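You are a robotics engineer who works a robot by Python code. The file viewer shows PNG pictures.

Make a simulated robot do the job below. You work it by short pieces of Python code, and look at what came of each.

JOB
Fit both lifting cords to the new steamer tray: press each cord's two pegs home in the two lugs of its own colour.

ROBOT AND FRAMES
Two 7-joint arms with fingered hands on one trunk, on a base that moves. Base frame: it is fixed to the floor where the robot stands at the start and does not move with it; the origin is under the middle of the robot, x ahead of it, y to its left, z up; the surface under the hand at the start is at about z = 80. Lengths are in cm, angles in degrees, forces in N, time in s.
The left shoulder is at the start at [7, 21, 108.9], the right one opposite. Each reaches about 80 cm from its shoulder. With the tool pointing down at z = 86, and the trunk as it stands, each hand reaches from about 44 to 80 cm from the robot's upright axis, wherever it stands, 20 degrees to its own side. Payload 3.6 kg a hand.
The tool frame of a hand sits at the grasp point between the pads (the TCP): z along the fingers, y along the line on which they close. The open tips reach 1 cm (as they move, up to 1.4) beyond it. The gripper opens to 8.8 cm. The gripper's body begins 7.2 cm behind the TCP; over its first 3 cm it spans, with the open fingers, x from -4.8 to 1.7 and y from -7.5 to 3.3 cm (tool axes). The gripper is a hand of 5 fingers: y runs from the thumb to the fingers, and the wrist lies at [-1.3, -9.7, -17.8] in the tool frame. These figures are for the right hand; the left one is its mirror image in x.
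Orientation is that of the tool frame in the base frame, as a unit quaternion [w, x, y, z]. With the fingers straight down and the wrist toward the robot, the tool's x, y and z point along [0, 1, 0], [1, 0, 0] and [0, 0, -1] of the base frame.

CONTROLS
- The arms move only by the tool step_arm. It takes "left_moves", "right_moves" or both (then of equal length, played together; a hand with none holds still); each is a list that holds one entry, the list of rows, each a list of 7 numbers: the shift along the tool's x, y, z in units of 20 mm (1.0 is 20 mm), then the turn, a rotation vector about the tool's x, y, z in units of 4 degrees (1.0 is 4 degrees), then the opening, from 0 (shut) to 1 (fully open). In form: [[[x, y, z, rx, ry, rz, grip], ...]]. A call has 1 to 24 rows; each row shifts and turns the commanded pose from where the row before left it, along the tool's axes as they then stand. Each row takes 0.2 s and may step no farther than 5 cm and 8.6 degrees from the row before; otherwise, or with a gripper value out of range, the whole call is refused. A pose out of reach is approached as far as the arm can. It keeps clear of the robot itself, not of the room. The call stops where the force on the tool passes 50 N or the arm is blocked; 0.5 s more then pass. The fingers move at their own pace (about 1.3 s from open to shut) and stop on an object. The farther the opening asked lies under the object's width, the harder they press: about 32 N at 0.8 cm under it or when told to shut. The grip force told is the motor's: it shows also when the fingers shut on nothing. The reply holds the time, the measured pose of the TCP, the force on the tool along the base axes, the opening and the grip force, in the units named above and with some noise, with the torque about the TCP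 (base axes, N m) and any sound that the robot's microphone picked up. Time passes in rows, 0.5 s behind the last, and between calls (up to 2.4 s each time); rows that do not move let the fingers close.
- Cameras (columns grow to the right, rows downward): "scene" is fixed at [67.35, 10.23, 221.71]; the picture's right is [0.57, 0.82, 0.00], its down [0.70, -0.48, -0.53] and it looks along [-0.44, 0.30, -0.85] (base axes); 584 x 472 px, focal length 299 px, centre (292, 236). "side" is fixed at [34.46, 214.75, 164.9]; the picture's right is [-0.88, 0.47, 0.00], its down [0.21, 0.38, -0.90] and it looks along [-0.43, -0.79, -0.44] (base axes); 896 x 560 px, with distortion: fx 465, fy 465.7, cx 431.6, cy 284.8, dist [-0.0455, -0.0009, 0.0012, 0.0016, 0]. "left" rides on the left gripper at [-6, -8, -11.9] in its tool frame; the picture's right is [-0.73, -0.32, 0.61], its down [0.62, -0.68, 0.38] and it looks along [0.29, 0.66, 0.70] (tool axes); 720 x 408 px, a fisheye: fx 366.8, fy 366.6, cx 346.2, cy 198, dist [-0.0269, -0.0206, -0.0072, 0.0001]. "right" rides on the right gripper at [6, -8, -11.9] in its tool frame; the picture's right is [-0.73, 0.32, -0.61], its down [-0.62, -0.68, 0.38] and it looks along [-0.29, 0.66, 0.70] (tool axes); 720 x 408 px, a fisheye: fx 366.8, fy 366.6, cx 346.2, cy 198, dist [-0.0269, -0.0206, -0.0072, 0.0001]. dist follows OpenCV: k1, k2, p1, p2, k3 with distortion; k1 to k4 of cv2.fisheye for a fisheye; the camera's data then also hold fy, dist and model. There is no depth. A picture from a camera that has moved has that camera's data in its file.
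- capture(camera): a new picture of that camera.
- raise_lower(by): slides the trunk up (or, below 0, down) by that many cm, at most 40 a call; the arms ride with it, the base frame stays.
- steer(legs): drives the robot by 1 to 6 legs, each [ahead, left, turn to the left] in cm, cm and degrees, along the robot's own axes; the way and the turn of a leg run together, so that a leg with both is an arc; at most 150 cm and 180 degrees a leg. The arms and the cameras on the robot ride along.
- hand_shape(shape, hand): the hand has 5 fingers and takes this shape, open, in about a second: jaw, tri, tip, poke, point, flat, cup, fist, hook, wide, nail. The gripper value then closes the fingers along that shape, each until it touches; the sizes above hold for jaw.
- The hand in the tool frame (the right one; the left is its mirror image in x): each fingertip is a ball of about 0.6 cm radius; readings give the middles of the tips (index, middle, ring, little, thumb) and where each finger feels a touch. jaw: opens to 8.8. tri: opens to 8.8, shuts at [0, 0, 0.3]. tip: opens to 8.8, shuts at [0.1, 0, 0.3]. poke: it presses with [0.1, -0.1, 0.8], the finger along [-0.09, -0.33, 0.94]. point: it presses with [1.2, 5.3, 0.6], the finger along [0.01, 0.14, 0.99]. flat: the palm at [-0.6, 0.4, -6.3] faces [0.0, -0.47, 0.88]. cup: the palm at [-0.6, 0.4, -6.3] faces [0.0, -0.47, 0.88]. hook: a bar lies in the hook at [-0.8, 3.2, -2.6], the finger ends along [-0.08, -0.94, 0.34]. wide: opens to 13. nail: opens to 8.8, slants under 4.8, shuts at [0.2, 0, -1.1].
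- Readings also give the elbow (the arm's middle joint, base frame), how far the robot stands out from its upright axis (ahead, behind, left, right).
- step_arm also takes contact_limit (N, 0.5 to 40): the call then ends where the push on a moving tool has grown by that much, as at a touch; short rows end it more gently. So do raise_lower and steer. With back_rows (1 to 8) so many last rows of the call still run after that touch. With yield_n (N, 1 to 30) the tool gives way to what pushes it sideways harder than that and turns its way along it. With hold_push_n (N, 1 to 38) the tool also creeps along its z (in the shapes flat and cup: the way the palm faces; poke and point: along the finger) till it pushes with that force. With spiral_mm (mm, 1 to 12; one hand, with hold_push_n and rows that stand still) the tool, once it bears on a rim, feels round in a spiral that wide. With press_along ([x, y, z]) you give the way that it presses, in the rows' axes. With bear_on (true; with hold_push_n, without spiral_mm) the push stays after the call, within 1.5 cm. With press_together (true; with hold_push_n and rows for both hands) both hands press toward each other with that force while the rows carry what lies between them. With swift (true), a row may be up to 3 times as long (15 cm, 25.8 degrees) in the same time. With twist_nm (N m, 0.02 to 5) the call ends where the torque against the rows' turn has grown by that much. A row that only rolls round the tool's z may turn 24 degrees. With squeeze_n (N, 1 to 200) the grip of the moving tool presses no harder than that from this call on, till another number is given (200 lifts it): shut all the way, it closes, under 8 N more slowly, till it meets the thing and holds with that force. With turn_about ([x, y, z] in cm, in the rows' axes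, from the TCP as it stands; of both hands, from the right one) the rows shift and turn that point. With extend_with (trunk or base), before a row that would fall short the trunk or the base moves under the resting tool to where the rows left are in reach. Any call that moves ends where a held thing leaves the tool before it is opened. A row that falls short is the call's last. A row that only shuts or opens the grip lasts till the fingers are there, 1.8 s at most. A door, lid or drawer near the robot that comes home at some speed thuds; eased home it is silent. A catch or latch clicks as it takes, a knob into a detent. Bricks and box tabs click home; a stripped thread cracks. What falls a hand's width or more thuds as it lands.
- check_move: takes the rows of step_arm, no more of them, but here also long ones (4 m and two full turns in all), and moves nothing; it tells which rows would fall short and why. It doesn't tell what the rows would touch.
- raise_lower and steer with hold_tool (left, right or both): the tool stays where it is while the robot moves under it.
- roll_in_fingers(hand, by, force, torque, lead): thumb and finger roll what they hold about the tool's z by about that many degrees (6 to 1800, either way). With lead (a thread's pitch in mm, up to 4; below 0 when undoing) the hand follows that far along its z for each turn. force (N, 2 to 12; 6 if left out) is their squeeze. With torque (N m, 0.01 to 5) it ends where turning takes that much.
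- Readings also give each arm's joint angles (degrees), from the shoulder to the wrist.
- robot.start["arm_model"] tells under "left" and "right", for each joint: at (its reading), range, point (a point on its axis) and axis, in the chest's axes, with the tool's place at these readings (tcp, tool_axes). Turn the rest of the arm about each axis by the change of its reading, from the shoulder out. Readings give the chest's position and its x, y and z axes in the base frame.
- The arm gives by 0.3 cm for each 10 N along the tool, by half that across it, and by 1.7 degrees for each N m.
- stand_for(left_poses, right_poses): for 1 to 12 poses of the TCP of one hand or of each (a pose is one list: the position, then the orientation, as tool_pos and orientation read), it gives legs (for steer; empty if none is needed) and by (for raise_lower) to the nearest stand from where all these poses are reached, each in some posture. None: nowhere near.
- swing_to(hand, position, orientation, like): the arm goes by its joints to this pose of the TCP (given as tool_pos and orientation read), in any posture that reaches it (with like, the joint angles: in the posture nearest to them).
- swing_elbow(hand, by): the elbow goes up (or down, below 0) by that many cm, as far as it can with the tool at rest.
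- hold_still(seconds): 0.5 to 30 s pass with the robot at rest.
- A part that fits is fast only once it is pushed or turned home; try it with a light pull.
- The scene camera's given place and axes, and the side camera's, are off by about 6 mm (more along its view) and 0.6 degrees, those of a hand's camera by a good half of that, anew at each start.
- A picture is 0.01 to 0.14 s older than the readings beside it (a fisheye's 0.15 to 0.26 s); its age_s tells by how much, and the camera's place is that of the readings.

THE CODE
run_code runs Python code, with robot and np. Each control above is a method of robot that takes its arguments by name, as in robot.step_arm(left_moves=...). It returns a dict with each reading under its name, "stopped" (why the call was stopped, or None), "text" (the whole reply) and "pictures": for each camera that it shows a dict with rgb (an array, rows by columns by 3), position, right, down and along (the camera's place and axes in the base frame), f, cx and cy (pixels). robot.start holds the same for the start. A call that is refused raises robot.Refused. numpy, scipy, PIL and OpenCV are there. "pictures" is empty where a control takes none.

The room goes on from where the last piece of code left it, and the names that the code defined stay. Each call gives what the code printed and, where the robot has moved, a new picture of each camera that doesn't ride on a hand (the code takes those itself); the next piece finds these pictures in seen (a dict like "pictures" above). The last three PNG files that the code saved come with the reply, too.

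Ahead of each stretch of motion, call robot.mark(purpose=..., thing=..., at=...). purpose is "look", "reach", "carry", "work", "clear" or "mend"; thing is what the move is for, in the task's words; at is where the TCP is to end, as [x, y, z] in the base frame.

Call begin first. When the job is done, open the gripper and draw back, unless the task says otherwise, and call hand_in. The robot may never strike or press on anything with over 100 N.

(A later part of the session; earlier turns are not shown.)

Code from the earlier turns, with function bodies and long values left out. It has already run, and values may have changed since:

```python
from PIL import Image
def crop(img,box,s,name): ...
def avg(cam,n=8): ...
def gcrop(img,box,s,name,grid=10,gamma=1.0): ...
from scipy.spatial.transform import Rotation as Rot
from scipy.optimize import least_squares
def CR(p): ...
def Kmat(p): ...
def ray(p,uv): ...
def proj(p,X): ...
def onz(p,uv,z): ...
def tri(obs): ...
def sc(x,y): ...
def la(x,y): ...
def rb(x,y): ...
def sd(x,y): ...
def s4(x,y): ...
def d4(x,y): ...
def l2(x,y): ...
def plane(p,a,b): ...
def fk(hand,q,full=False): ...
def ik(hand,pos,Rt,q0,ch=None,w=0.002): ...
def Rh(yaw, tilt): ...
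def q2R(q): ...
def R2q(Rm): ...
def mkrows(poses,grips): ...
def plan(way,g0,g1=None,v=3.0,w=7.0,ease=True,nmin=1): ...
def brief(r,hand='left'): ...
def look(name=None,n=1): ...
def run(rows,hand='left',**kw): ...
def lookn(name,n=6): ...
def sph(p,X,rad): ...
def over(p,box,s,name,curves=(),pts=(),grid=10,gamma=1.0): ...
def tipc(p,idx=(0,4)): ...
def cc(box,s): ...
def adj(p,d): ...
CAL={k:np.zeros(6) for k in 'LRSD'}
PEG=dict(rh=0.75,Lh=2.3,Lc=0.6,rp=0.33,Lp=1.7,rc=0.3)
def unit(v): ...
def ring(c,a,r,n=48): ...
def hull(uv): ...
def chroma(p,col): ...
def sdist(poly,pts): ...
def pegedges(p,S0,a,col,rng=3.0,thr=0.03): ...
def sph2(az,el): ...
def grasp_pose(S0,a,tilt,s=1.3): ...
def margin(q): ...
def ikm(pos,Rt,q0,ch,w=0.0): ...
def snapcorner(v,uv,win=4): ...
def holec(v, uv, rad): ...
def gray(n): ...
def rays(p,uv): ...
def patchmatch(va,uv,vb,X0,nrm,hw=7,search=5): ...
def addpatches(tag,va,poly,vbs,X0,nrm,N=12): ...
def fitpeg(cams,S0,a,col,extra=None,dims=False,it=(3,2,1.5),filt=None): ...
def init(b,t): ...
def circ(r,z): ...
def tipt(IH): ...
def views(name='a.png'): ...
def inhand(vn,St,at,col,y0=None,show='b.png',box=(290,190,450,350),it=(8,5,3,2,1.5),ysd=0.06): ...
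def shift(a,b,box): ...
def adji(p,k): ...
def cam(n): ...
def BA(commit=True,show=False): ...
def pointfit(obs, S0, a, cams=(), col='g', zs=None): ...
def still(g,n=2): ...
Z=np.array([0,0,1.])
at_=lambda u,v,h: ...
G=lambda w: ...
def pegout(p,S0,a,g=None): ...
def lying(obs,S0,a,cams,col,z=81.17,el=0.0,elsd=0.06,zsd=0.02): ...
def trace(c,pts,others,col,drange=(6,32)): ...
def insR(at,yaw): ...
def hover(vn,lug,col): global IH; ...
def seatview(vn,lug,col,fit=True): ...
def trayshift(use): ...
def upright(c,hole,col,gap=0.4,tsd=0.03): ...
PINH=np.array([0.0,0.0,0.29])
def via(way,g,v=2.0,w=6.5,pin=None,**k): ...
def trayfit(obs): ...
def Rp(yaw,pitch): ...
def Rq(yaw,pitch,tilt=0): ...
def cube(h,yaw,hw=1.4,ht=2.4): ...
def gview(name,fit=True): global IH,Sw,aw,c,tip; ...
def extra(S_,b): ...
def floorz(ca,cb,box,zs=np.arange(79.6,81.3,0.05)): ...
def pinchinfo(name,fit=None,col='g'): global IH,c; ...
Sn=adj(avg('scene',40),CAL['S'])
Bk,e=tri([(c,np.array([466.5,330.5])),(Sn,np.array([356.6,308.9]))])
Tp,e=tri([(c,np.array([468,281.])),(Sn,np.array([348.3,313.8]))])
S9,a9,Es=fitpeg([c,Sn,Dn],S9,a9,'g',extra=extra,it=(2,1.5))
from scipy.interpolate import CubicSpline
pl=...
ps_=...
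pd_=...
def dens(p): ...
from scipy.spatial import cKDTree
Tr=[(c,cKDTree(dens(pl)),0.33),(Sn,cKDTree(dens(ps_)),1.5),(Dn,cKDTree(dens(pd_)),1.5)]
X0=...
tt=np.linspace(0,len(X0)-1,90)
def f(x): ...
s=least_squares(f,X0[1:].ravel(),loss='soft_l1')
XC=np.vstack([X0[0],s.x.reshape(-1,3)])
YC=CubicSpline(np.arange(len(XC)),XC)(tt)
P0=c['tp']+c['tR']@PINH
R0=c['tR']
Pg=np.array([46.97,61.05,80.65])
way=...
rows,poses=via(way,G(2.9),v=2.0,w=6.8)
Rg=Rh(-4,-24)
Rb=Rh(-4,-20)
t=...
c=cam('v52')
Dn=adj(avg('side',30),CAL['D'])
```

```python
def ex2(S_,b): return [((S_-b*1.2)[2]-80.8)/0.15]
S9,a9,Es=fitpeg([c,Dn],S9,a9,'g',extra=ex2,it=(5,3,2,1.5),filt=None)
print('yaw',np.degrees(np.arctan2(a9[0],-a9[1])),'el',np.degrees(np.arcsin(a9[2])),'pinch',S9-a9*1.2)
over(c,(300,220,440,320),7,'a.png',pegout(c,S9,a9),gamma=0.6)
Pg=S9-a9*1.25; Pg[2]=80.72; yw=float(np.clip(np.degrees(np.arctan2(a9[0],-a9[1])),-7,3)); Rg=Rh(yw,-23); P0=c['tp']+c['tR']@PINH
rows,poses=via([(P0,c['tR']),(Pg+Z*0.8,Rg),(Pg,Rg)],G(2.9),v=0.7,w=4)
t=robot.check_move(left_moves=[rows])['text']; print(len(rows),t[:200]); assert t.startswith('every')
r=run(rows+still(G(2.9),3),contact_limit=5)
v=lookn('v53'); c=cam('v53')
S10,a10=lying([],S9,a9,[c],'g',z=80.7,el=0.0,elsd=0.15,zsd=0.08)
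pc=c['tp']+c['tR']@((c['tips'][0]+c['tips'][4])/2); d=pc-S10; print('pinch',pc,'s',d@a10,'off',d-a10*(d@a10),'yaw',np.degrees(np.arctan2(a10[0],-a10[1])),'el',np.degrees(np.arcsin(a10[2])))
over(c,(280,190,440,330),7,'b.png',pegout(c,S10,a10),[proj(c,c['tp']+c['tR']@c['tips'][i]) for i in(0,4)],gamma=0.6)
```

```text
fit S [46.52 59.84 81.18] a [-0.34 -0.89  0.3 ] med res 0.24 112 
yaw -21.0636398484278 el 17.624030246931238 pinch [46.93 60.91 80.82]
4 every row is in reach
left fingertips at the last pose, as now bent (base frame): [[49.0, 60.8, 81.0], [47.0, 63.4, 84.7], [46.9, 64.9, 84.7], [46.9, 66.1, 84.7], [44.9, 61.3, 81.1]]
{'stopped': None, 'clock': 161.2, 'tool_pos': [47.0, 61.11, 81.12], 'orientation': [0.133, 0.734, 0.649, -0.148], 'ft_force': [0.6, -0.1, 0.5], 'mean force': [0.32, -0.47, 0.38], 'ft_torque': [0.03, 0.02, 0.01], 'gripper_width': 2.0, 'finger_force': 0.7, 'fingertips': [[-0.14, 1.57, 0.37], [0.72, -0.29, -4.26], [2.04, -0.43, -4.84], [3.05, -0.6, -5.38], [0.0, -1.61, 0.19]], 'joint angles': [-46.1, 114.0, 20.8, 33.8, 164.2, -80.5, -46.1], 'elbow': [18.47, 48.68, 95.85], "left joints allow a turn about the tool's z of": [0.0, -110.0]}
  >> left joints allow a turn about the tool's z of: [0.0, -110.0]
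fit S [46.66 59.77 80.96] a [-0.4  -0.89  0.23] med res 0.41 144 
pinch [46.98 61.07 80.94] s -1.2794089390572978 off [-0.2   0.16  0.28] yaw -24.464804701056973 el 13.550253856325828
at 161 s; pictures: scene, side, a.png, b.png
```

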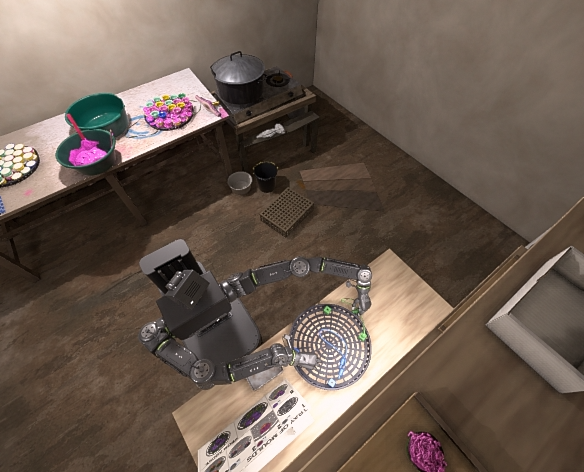

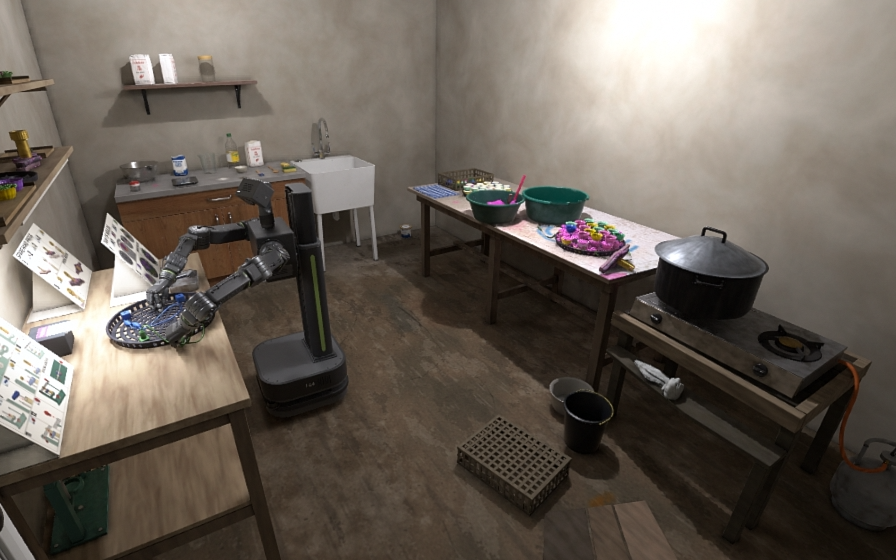

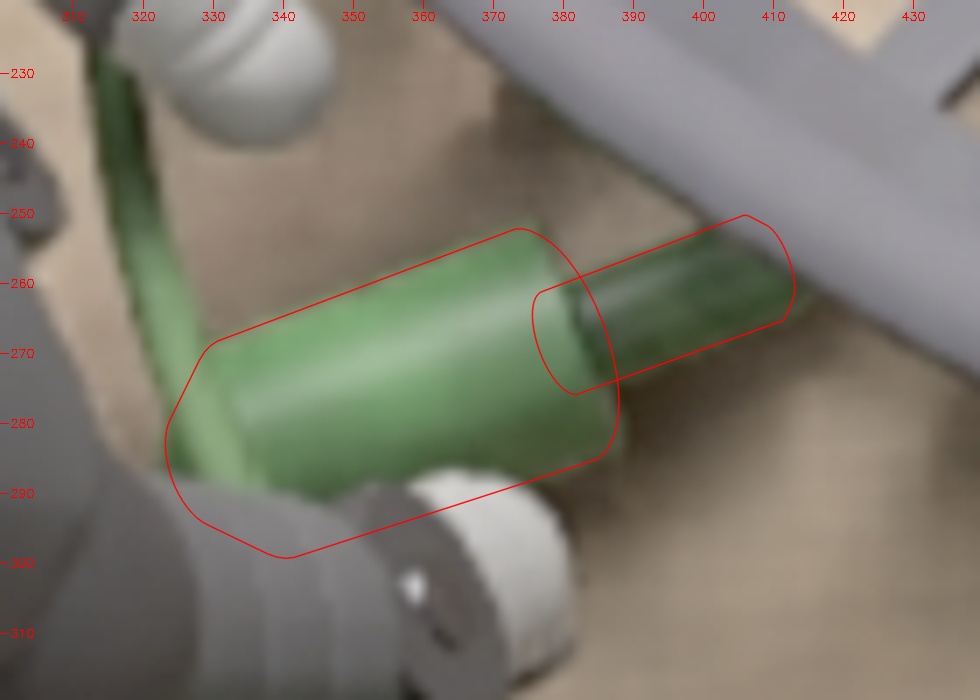

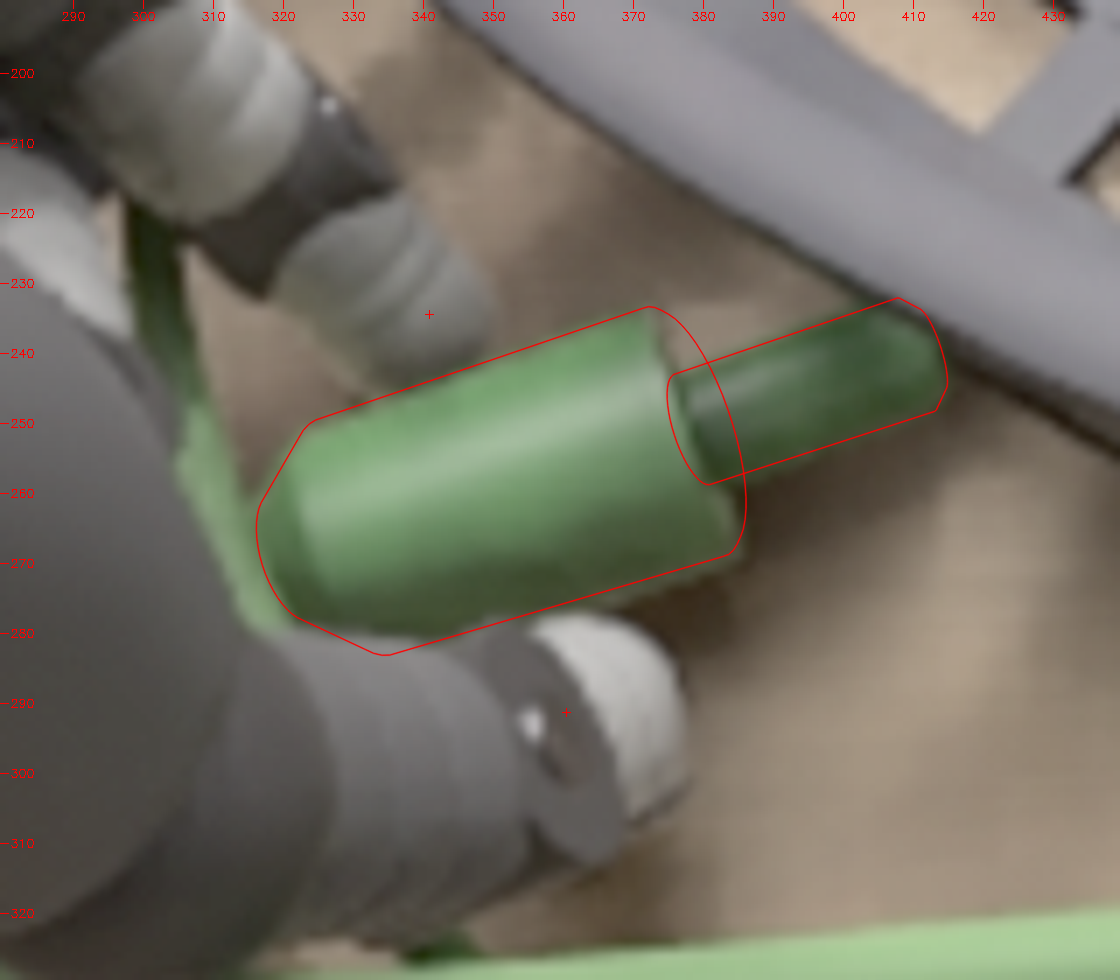

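```python
S10,a10=lying([],S10,unit(np.array([-0.2,-0.98,0])),[c],'g',z=80.72,el=0.0,elsd=0.003,zsd=0.02)
d=pc-S10; print('s',d@a10,'off',d-a10*(d@a10),'yaw',np.degrees(np.arctan2(a10[0],-a10[1])))
over(c,(280,190,440,330),7,'b.png',pegout(c,S10,a10),gamma=0.6)
P0=c['tp']+c['tR']@PINH; Pg=S10-a10*1.25; Pg[2]=80.4; Rg=Rh(-7,-21); print(P0,Pg)
ps=[(P0,c['tR']),(np.array([*Pg[:2],80.72]),Rg),(np.array([*Pg[:2],80.56]),Rg),(Pg,Rg)]
rows=mkrows([(p-R_@PINH,R_) for p,R_ in ps],[G(2.9)]*3)
t=robot.check_move(left_moves=[rows])['text']; print(t[:200]); assert t.startswith('every')
r=run(rows+still(G(2.9),3),contact_limit=3.5)
```

```text
fit S [46.78 59.65 80.72] a [-0.27 -0.96  0.  ] med res 0.42 136 
s -1.418178290524688 off [-0.19  0.05  0.22] yaw -15.510323051338418
[47.   61.12 80.9 ] [47.12 60.85 80.4 ]
every row is in reach
left fingertips at the last pose, as now bent (base frame): [[48.7, 60.5, 80.4], [47.1, 63.1, 84.4], [47.0, 64.6, 84.5], [47.1, 65.6, 84.6], [45.5, 61.0, 80.5]]
{'stopped': "stopped in row 4 (left hand): the force on the tool changed by as much as was asked; the commanded pose now lies on the row's line, as far along as the tool got", 'clock': 162.6, 'tool_pos': [47.15, 60.85, 80.95], 'orientation': [0.12, 0.737, 0.651, -0.137], 'ft_force': [0.2, -0.4, 1.2], 'ft_torque': [-0.01, 0.02, -0.01], 'gripper_width': 1.59, 'finger_force': 0.6, 'fingertips': [[-0.13, 1.39, 0.35], [0.69, -0.35, -4.11], [2.11, -0.61, -4.75], [3.0, -0.56, -5.31], [0.01, -1.56, 0.26]], 'touch': [None, None, None, None, [0.45, -1.52, 0.89]], 'joint angles': [-42.9, 110.9, 25.4, 39.9, 154.6, -77.0, -43.1], 'elbow': [17.12, 49.33, 96.28], "left joints allow a turn about the tool's z of": [0.0, -110.0]}
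  >> left joints allow a turn about the tool's z of: [0.0, -110.0]
  >> stopped in row 4 (left hand): the force on the tool changed by as much as was asked; the commanded pose now lies on the row's line, as far along as the tool got
at 163 s; pictures: scene, side, b.png
```

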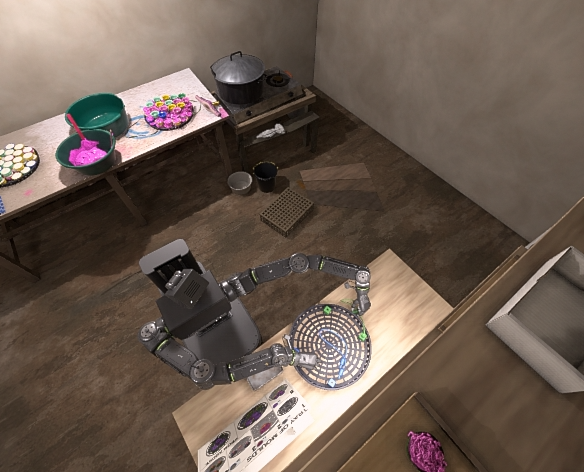

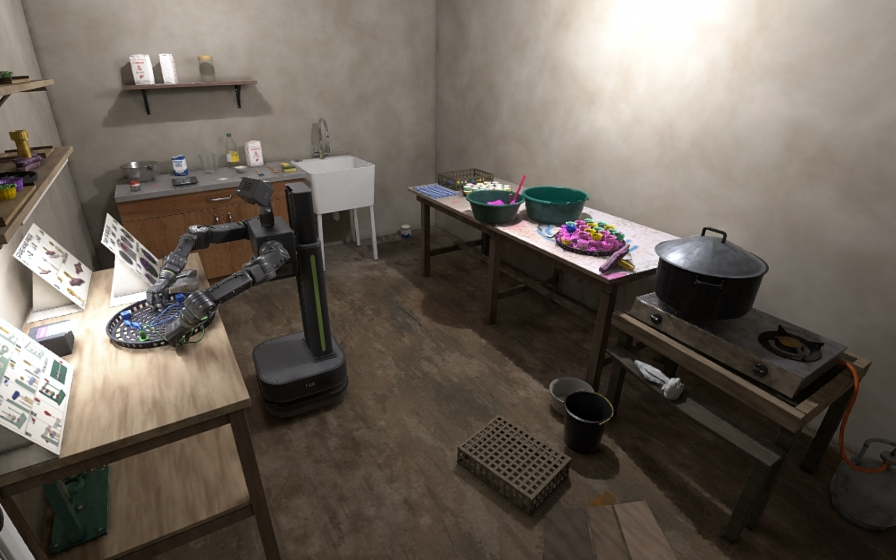

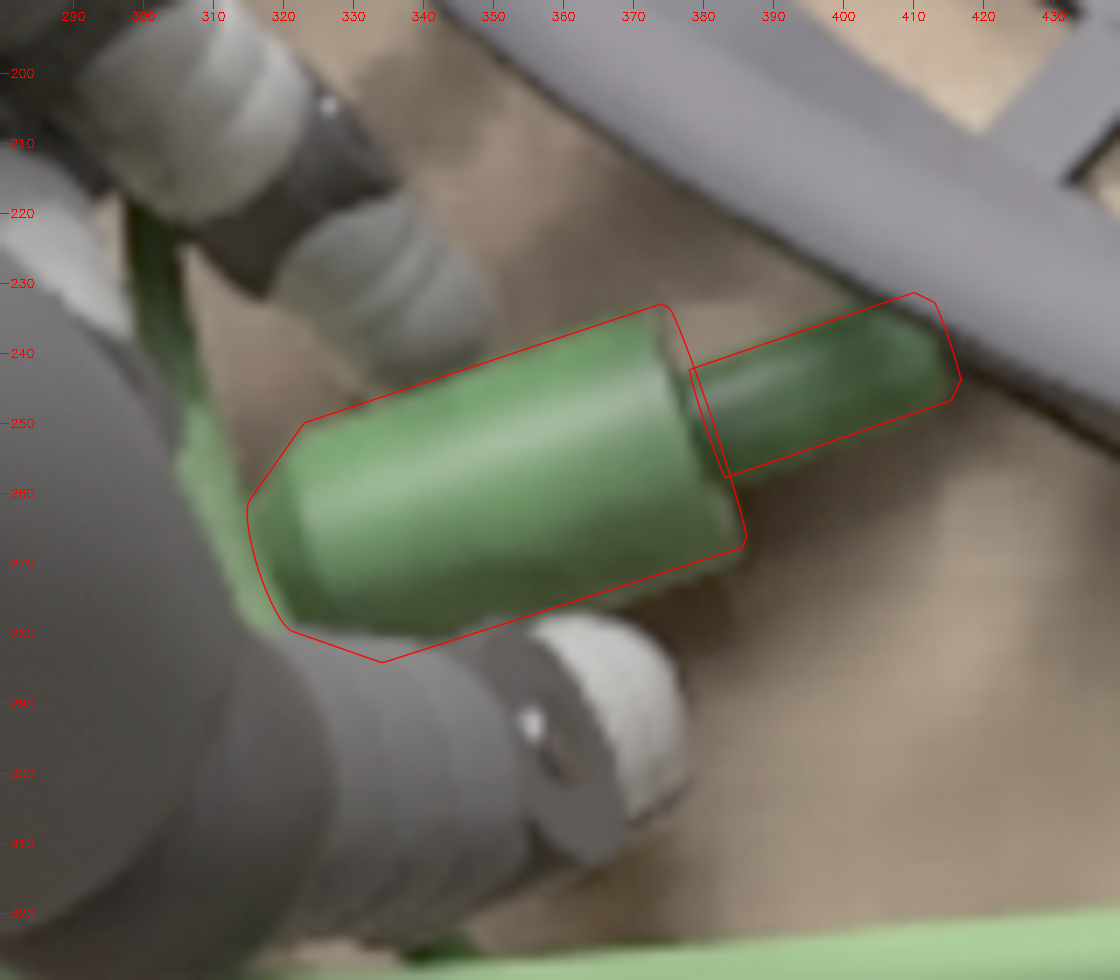

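```python
r=run(still(0,2),squeeze_n=7)
def inh2(vn,St,at,col,show='c.png',box=(290,190,450,320),th=None,thsd=4):
    c=cam(vn); pc=(c['tips'][0]+c['tips'][4])/2; ax=unit(c['tips'][0]-c['tips'][4])
    def extra(S,b):
        St=c['tR'].T@(S-c['tp']); bt=c['tR'].T@b; d=pc-St; off=d-bt*(d@bt)
        return [(off@ax)/0.03,(off@np.cross(ax,bt))/0.15,(bt@ax)/0.08]+([] if th is None else [(np.degrees(np.arctan2(-bt[0],bt[2]))-th)/thsd])
    S,b,Es=fitpeg([c],c['tp']+c['tR']@St,c['tR']@at,col,extra=extra,it=(5,3,2,1.5))
    St=c['tR'].T@(S-c['tp']); at=c['tR'].T@b; d=pc-St
    print('in hand S',St,'a',at.round(3),'theta',np.degrees(np.arctan2(-at[0],at[2])).round(1),'pinch s',(d@at).round(2),'off',d-at*(d@at),'tip',St+at*PEG['Lp'])
    if show: over(c,box,6,show,pegout(c,S,b),gamma=0.6)
    return St,at
pinchinfo('v54')
IH=inh2('v54',c['tR'].T@(S10-c['tp']),c['tR'].T@a10,'g',th=69,thsd=0.5)
Dn=adj(avg('side',20),CAL['D']); over(Dn,(155,305,215,352),22,'a.png',pegout(Dn,c['tp']+c['tR']@IH[0],c['tR']@IH[1]),gamma=0.55)
```

```text
{'stopped': None, 'clock': 163.6, 'tool_pos': [47.13, 60.86, 80.93], 'orientation': [0.12, 0.737, 0.651, -0.137], 'ft_force': [0.6, 0.4, 0.8], 'mean force': [-0.39, -0.09, 1.22], 'ft_torque': [-0.02, 0.05, -0.02], 'gripper_width': 1.48, 'finger_force': 4.0, 'fingertips': [[-0.02, 1.29, 0.3], [0.65, -0.3, -4.45], [2.12, -0.45, -5.02], [3.09, -0.55, -5.66], [0.0, -1.26, 0.23]], 'touch': [[0.01, 0.87, 0.32], None, None, None, [0.05, -0.91, 0.39]], 'joint angles': [-42.8, 110.9, 25.4, 40.0, 154.5, -77.0, -43.1], 'elbow': [17.03, 49.17, 96.47], "left joints allow a turn about the tool's z of": [0.0, -110.0]}
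  >> left joints allow a turn about the tool's z of: [0.0, -110.0]
d 2.55 pinch [47.15 60.88 80.77]
0 [ 0.03 -0.42  0.02] 0.42 world [-0.98  0.17 -0.07]
4 [0.05 0.35 0.16] 0.39 world [ 0.89 -0.14 -0.43]
fit S [46.82 59.77 80.75] a [-0.28 -0.96 -0.  ] med res 0.42 109 
in hand S [-1.06 -0.18  0.69] a [-0.92 -0.16  0.35] theta 69.0 pinch s -1.15 off [-0.01  0.01 -0.02] tip [-2.55 -0.44  1.26]
at 164 s; pictures: scene, side, c.png, a.png
```

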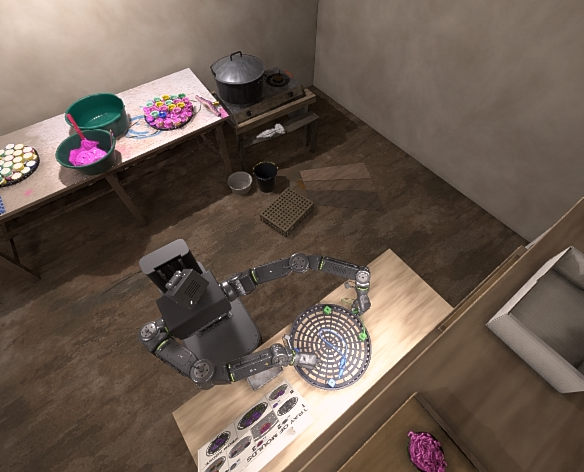

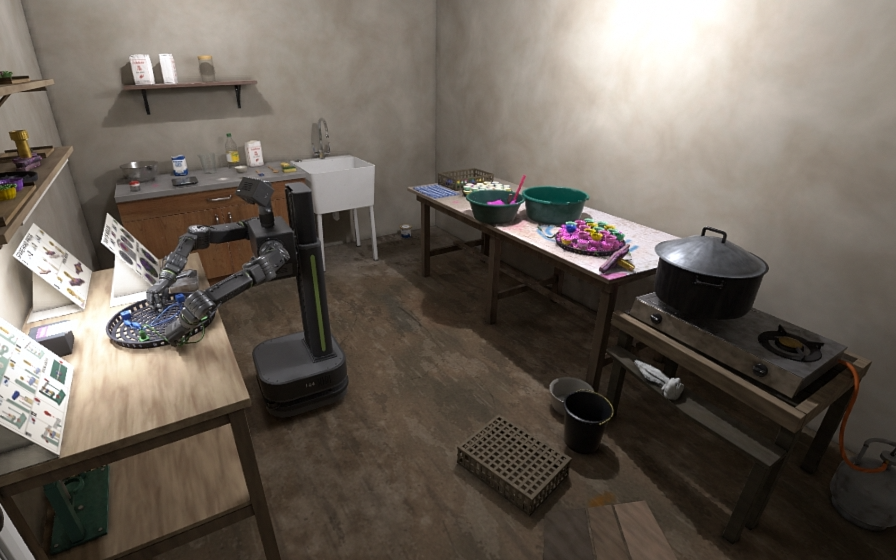

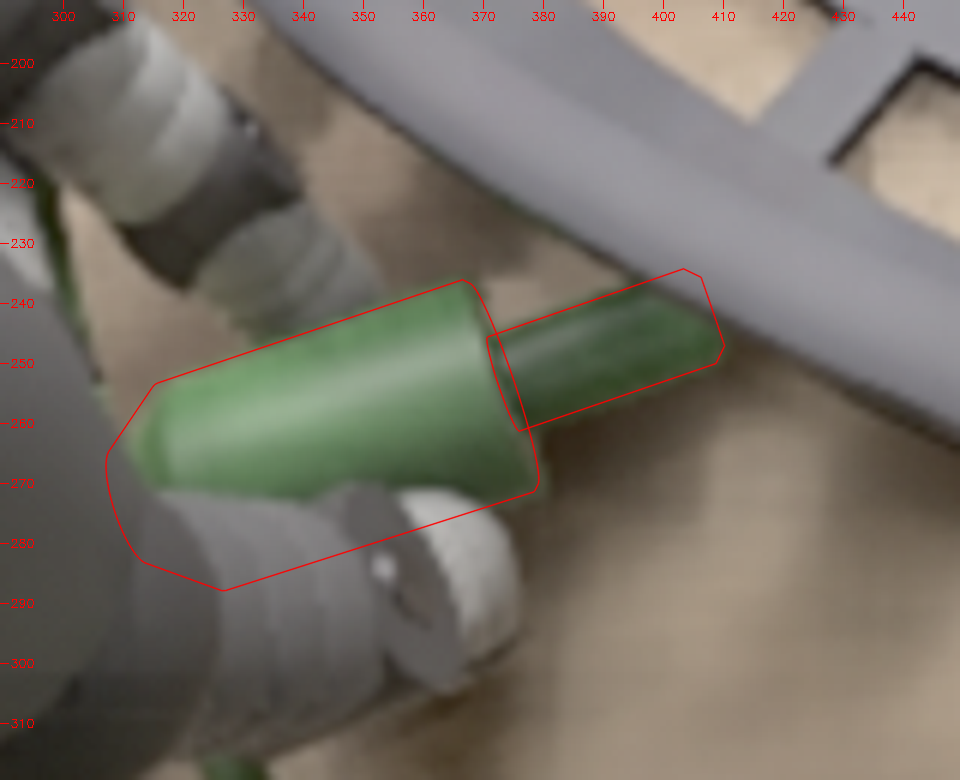

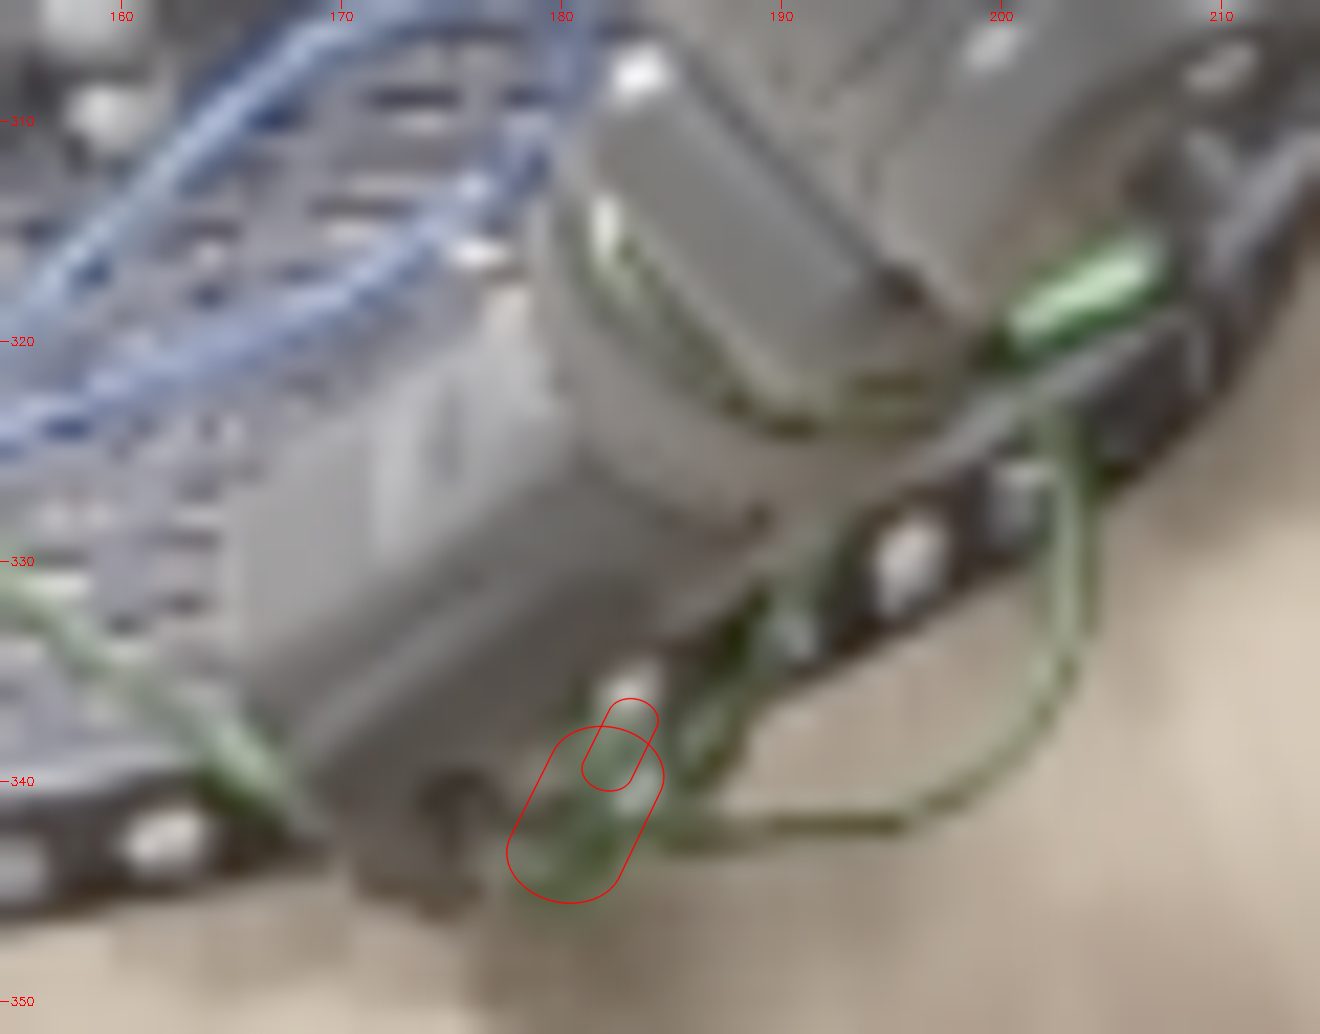

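```python
P0=c['tp']+c['tR']@PINH; R0=c['tR']; hole=np.array([39.27,50.48,83.05])
aeff=unit(IH[1]*[1,0.6,1])
for yaw in(-20,-24,-28,-32,-36,-40):
    Ri=insR(aeff,yaw); ph=hole+Z*1.1-Ri@tipt(IH); Ph=ph+Ri@PINH
    way=[(P0,R0),(P0+[0.3,1.5,0.8],Rh(-6,-17)),(P0+[0.2,1.3,3.6],Rh(-6,-7)),(np.array([45.5,58,87.3]),Rh(-9,20)),(Ph+[1.8,2.2,0.9],Rh(yaw+4,54)),(Ph,Ri)]
    rows,poses=via(way,0,v=1.6,w=6)
    ps=[poses[-1],(ph-Z*3,Ri),(ph-Z*0.3,Rh(yaw-8,27)),(ph-Z*1.5,Rh(yaw-8,27))]
    allr=rows+mkrows(ps,[0]*3); t=robot.check_move(left_moves=[allr])['text'] if len(allr)<=24 else 'long'
    print(yaw,len(rows),t.split('\n')[0][:140])
    if t.startswith('every'): break
assert t.startswith('every')
robot.mark(purpose='carry',thing='second peg of the green cord',at=[float(x) for x in ph])
r=run(rows+still(0,2))
pinchinfo('v55')
IH=inh2('v55',*IH,'g')
Sw=c['tp']+c['tR']@IH[0]; aw=c['tR']@IH[1]; tip=Sw+aw*PEG['Lp']; print('tip-hole',tip-hole,aw)
over(c,(280,150,520,340),5,'b.png',pts=[proj(c,hole)],gamma=0.6)
Dn=adj(avg('side',20),CAL['D']); over(Dn,(180,292,222,328),26,'a.png',pegout(Dn,Sw,aw),gamma=0.6)
```

```text
-20 20 every row is in reach
{'stopped': None, 'clock': 168.2, 'tool_pos': [39.32, 50.0, 87.07], 'orientation': [-0.289, 0.661, 0.496, 0.483], 'ft_force': [1.0, 0.3, -0.4], 'mean force': [0.46, 0.06, 0.11], 'ft_torque': [0.02, 0.04, 0.01], 'gripper_width': 1.05, 'finger_force': 7.8, 'fingertips': [[-0.06, 1.24, 0.44], [0.73, -0.19, -4.97], [2.16, -0.31, -5.5], [3.02, -0.32, -5.9], [0.05, -1.28, 0.25]], 'touch': [[0.02, 0.9, 0.36], None, None, None, [0.0, -0.83, 0.34]], 'joint angles': [50.9, 121.6, -51.4, 142.5, 22.3, -54.2, 24.2], 'elbow': [-2.83, 48.28, 99.53], "left joints allow a turn about the tool's z of": [130.0, 0.0]}
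  >> left joints allow a turn about the tool's z of: [130.0, 0.0]
d 2.53 pinch [39.45 50.47 86.82]
0 [ 0.08 -0.34 -0.08] 0.36 world [-0.96  0.21  0.19]
4 [-0.05  0.45  0.09] 0.46 world [ 0.98 -0.2  -0.07]
fit S [39.4  50.35 85.81] a [-0.07 -0.11 -0.99] med res 0.46 117 
in hand S [-0.99 -0.14  0.59] a [-0.96 -0.13  0.24] theta 75.8 pinch s -1.02 off [ 0.   -0.02  0.  ] tip [-2.53 -0.34  0.98]
tip-hole [ 0.01 -0.3   1.16] [-0.07 -0.11 -0.99]
at 168 s; pictures: scene, side, c.png, b.png, a.png
```

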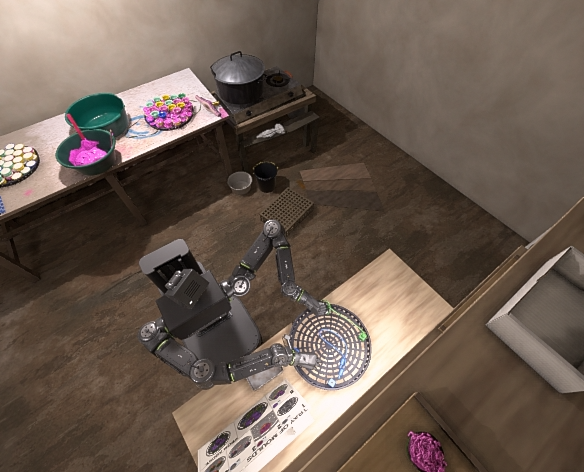

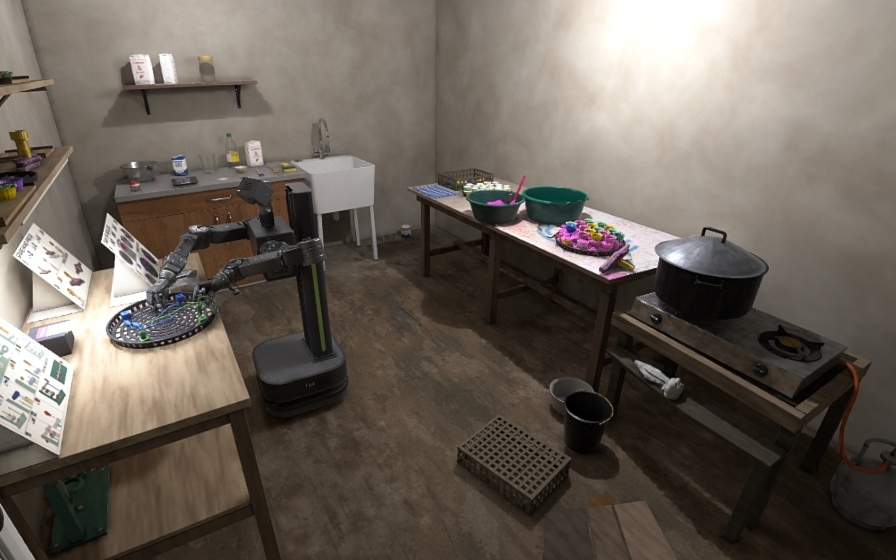

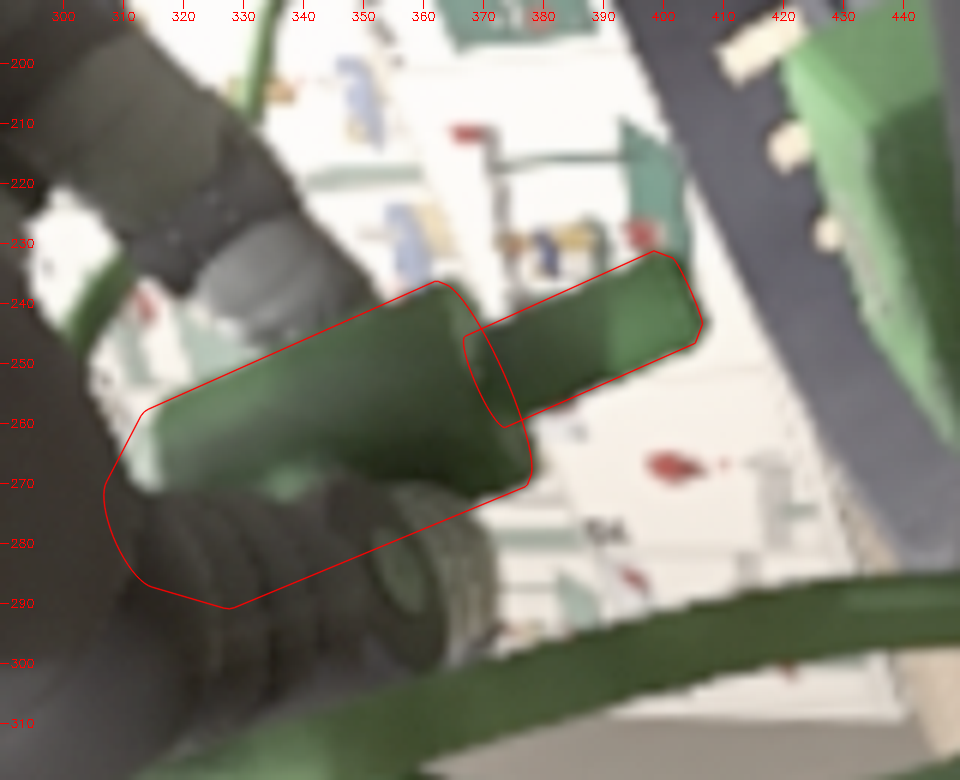

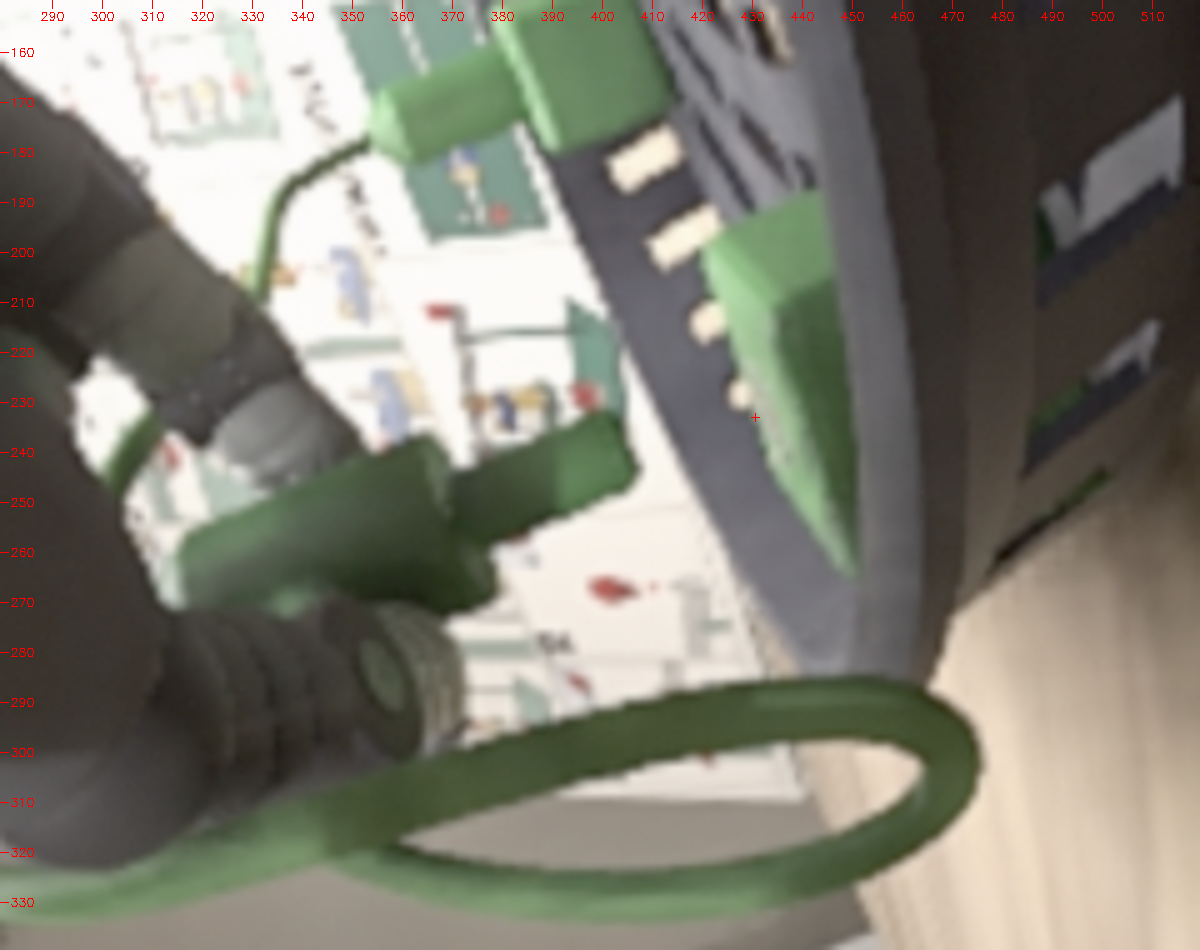

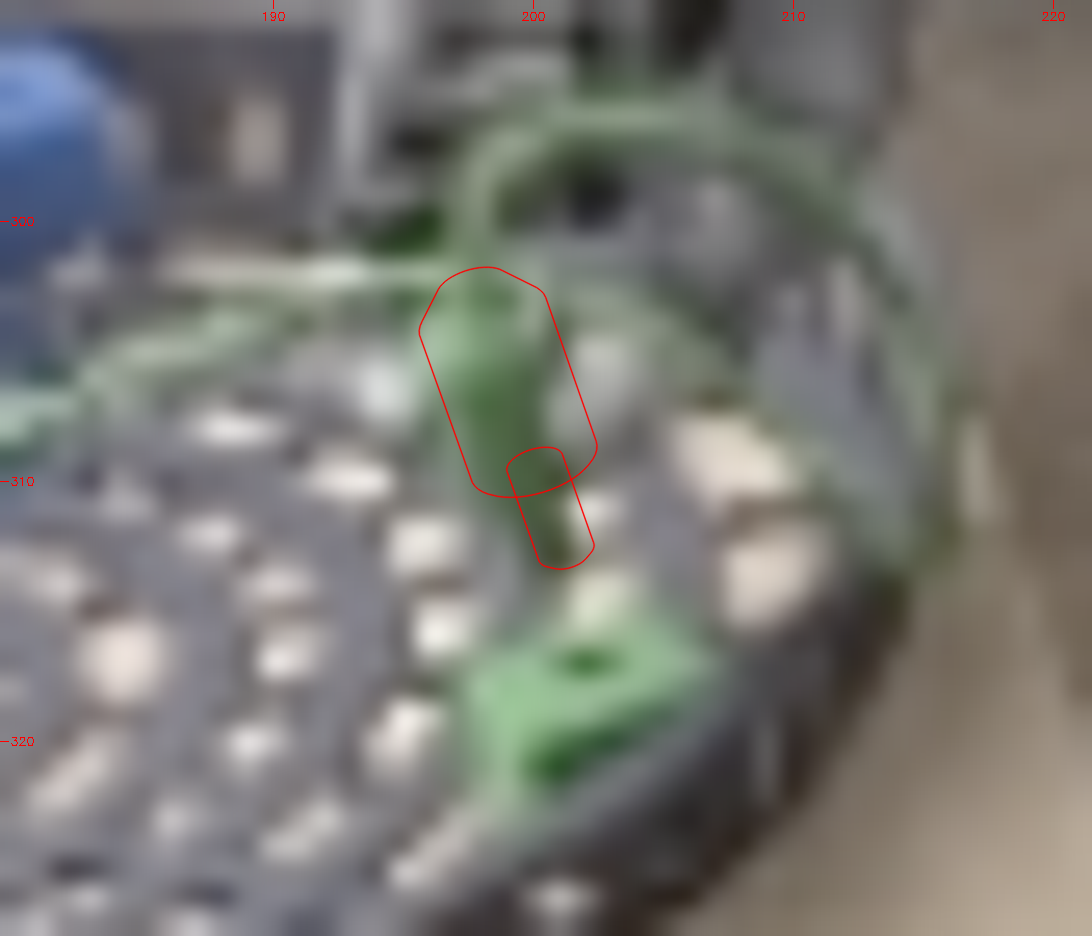

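```python
print(proj(Dn,hole),proj(Dn,tip))
hole=np.array([39.17,50.42,82.95])
ax=np.cross(aw,-Z); dR=Rot.from_rotvec(unit(ax)*np.arcsin(np.linalg.norm(ax))*0.7).as_matrix()
for dy in(0,-3,-6,-9):
    Ri=Rot.from_euler('z',dy,degrees=True).as_matrix()@dR@c['tR']; tp0=hole-Ri@tipt(IH)
    ps=[(c['tp'],c['tR']),(tp0+Z*0.85,Ri),(tp0+Z*0.5,Ri),(tp0+Z*0.2,Ri),(tp0-Z*0.1,Ri),(tp0-Z*0.35,Ri),(tp0-Z*0.6,Ri),(tp0-Z*0.85,Ri)]
    rows=mkrows(ps,[0]*7)
    t=robot.check_move(left_moves=[rows+mkrows([ps[-1],(tp0-Z*2,Ri)],[0])])['text']; print(dy,t[:150])
    if t.startswith('every'): break
assert t.startswith('every')
robot.mark(purpose='work',thing='second peg of the green cord into the near green lug',at=[float(x) for x in tp0-Z*1.6])
r=run(rows+still(0,2),contact_limit=6)
pinchinfo('v56')
Sw=c['tp']+c['tR']@IH[0]; aw=c['tR']@IH[1]; tip=Sw+aw*PEG['Lp']; print('tip-hole if unslipped',tip-hole,aw)
over(c,(290,190,450,320),6,'b.png',pegout(c,Sw,aw),[proj(c,hole)],gamma=0.55)
Dn=adj(avg('side',20),CAL['D']); i1=over(Dn,(190,298,214,326),26,'a.png',gamma=0.6); i2=over(Dn,(190,298,214,326),26,'a.png',pegout(Dn,Sw,aw),gamma=0.6); Image.fromarray(np.hstack([i1,i2])).save('a.png')
```

```text
[202.17 316.14] [201.36 312.94]
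0 left hand would fall short: row 8 (row 8: joint 4 at its end (1 is at the shoulder); short by 1.2 cm and 0.0 degrees; the last pose is in reach with t
-3 left hand would fall short: row 4 (row 4: joint 4 at its end (1 is at the shoulder); short by 0.4 cm and 0.0 degrees; the last pose is in reach with t
-6 every row is in reach
left fingertips at the last pose, as now bent (base frame): [[40.3, 49.9, 83.9], [36.6, 46.1, 85.8], [36.3, 46.2, 87.3], [36.1, 
{'stopped': None, 'clock': 170.2, 'tool_pos': [38.97, 49.99, 85.2], 'orientation': [-0.275, 0.659, 0.45, 0.536], 'ft_force': [1.3, -0.5, 5.0], 'mean force': [1.56, 0.17, 5.33], 'ft_torque': [0.02, 0.0, 0.03], 'gripper_width': 1.1, 'finger_force': 6.9, 'fingertips': [[0.0, 1.31, 0.41], [0.73, -0.19, -4.97], [2.16, -0.31, -5.5], [3.02, -0.32, -5.9], [0.18, -1.13, 0.2]], 'touch': [[-0.03, 0.96, 0.3], None, None, None, [0.08, -0.63, 0.3]], 'joint angles': [56.7, 123.0, -65.9, 143.8, 3.0, -47.4, 30.2], 'elbow': [-4.38, 48.06, 98.03], "left joints allow a turn about the tool's z of": [140.0, 0.0]}
  >> left joints allow a turn about the tool's z of: [140.0, 0.0]
d 2.46 pinch [39.37 50.32 85.03]
0 [-0.03 -0.35 -0.11] 0.37 world [-0.98  0.14 -0.11]
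4 [-0.1  0.5  0.1] 0.52 world [ 0.94 -0.32 -0.12]
tip-hole if unslipped [ 0.06 -0.12 -0.66] [-0.02 -0.03 -1.  ]
at 170 s; pictures: scene, side, b.png, a.png
```

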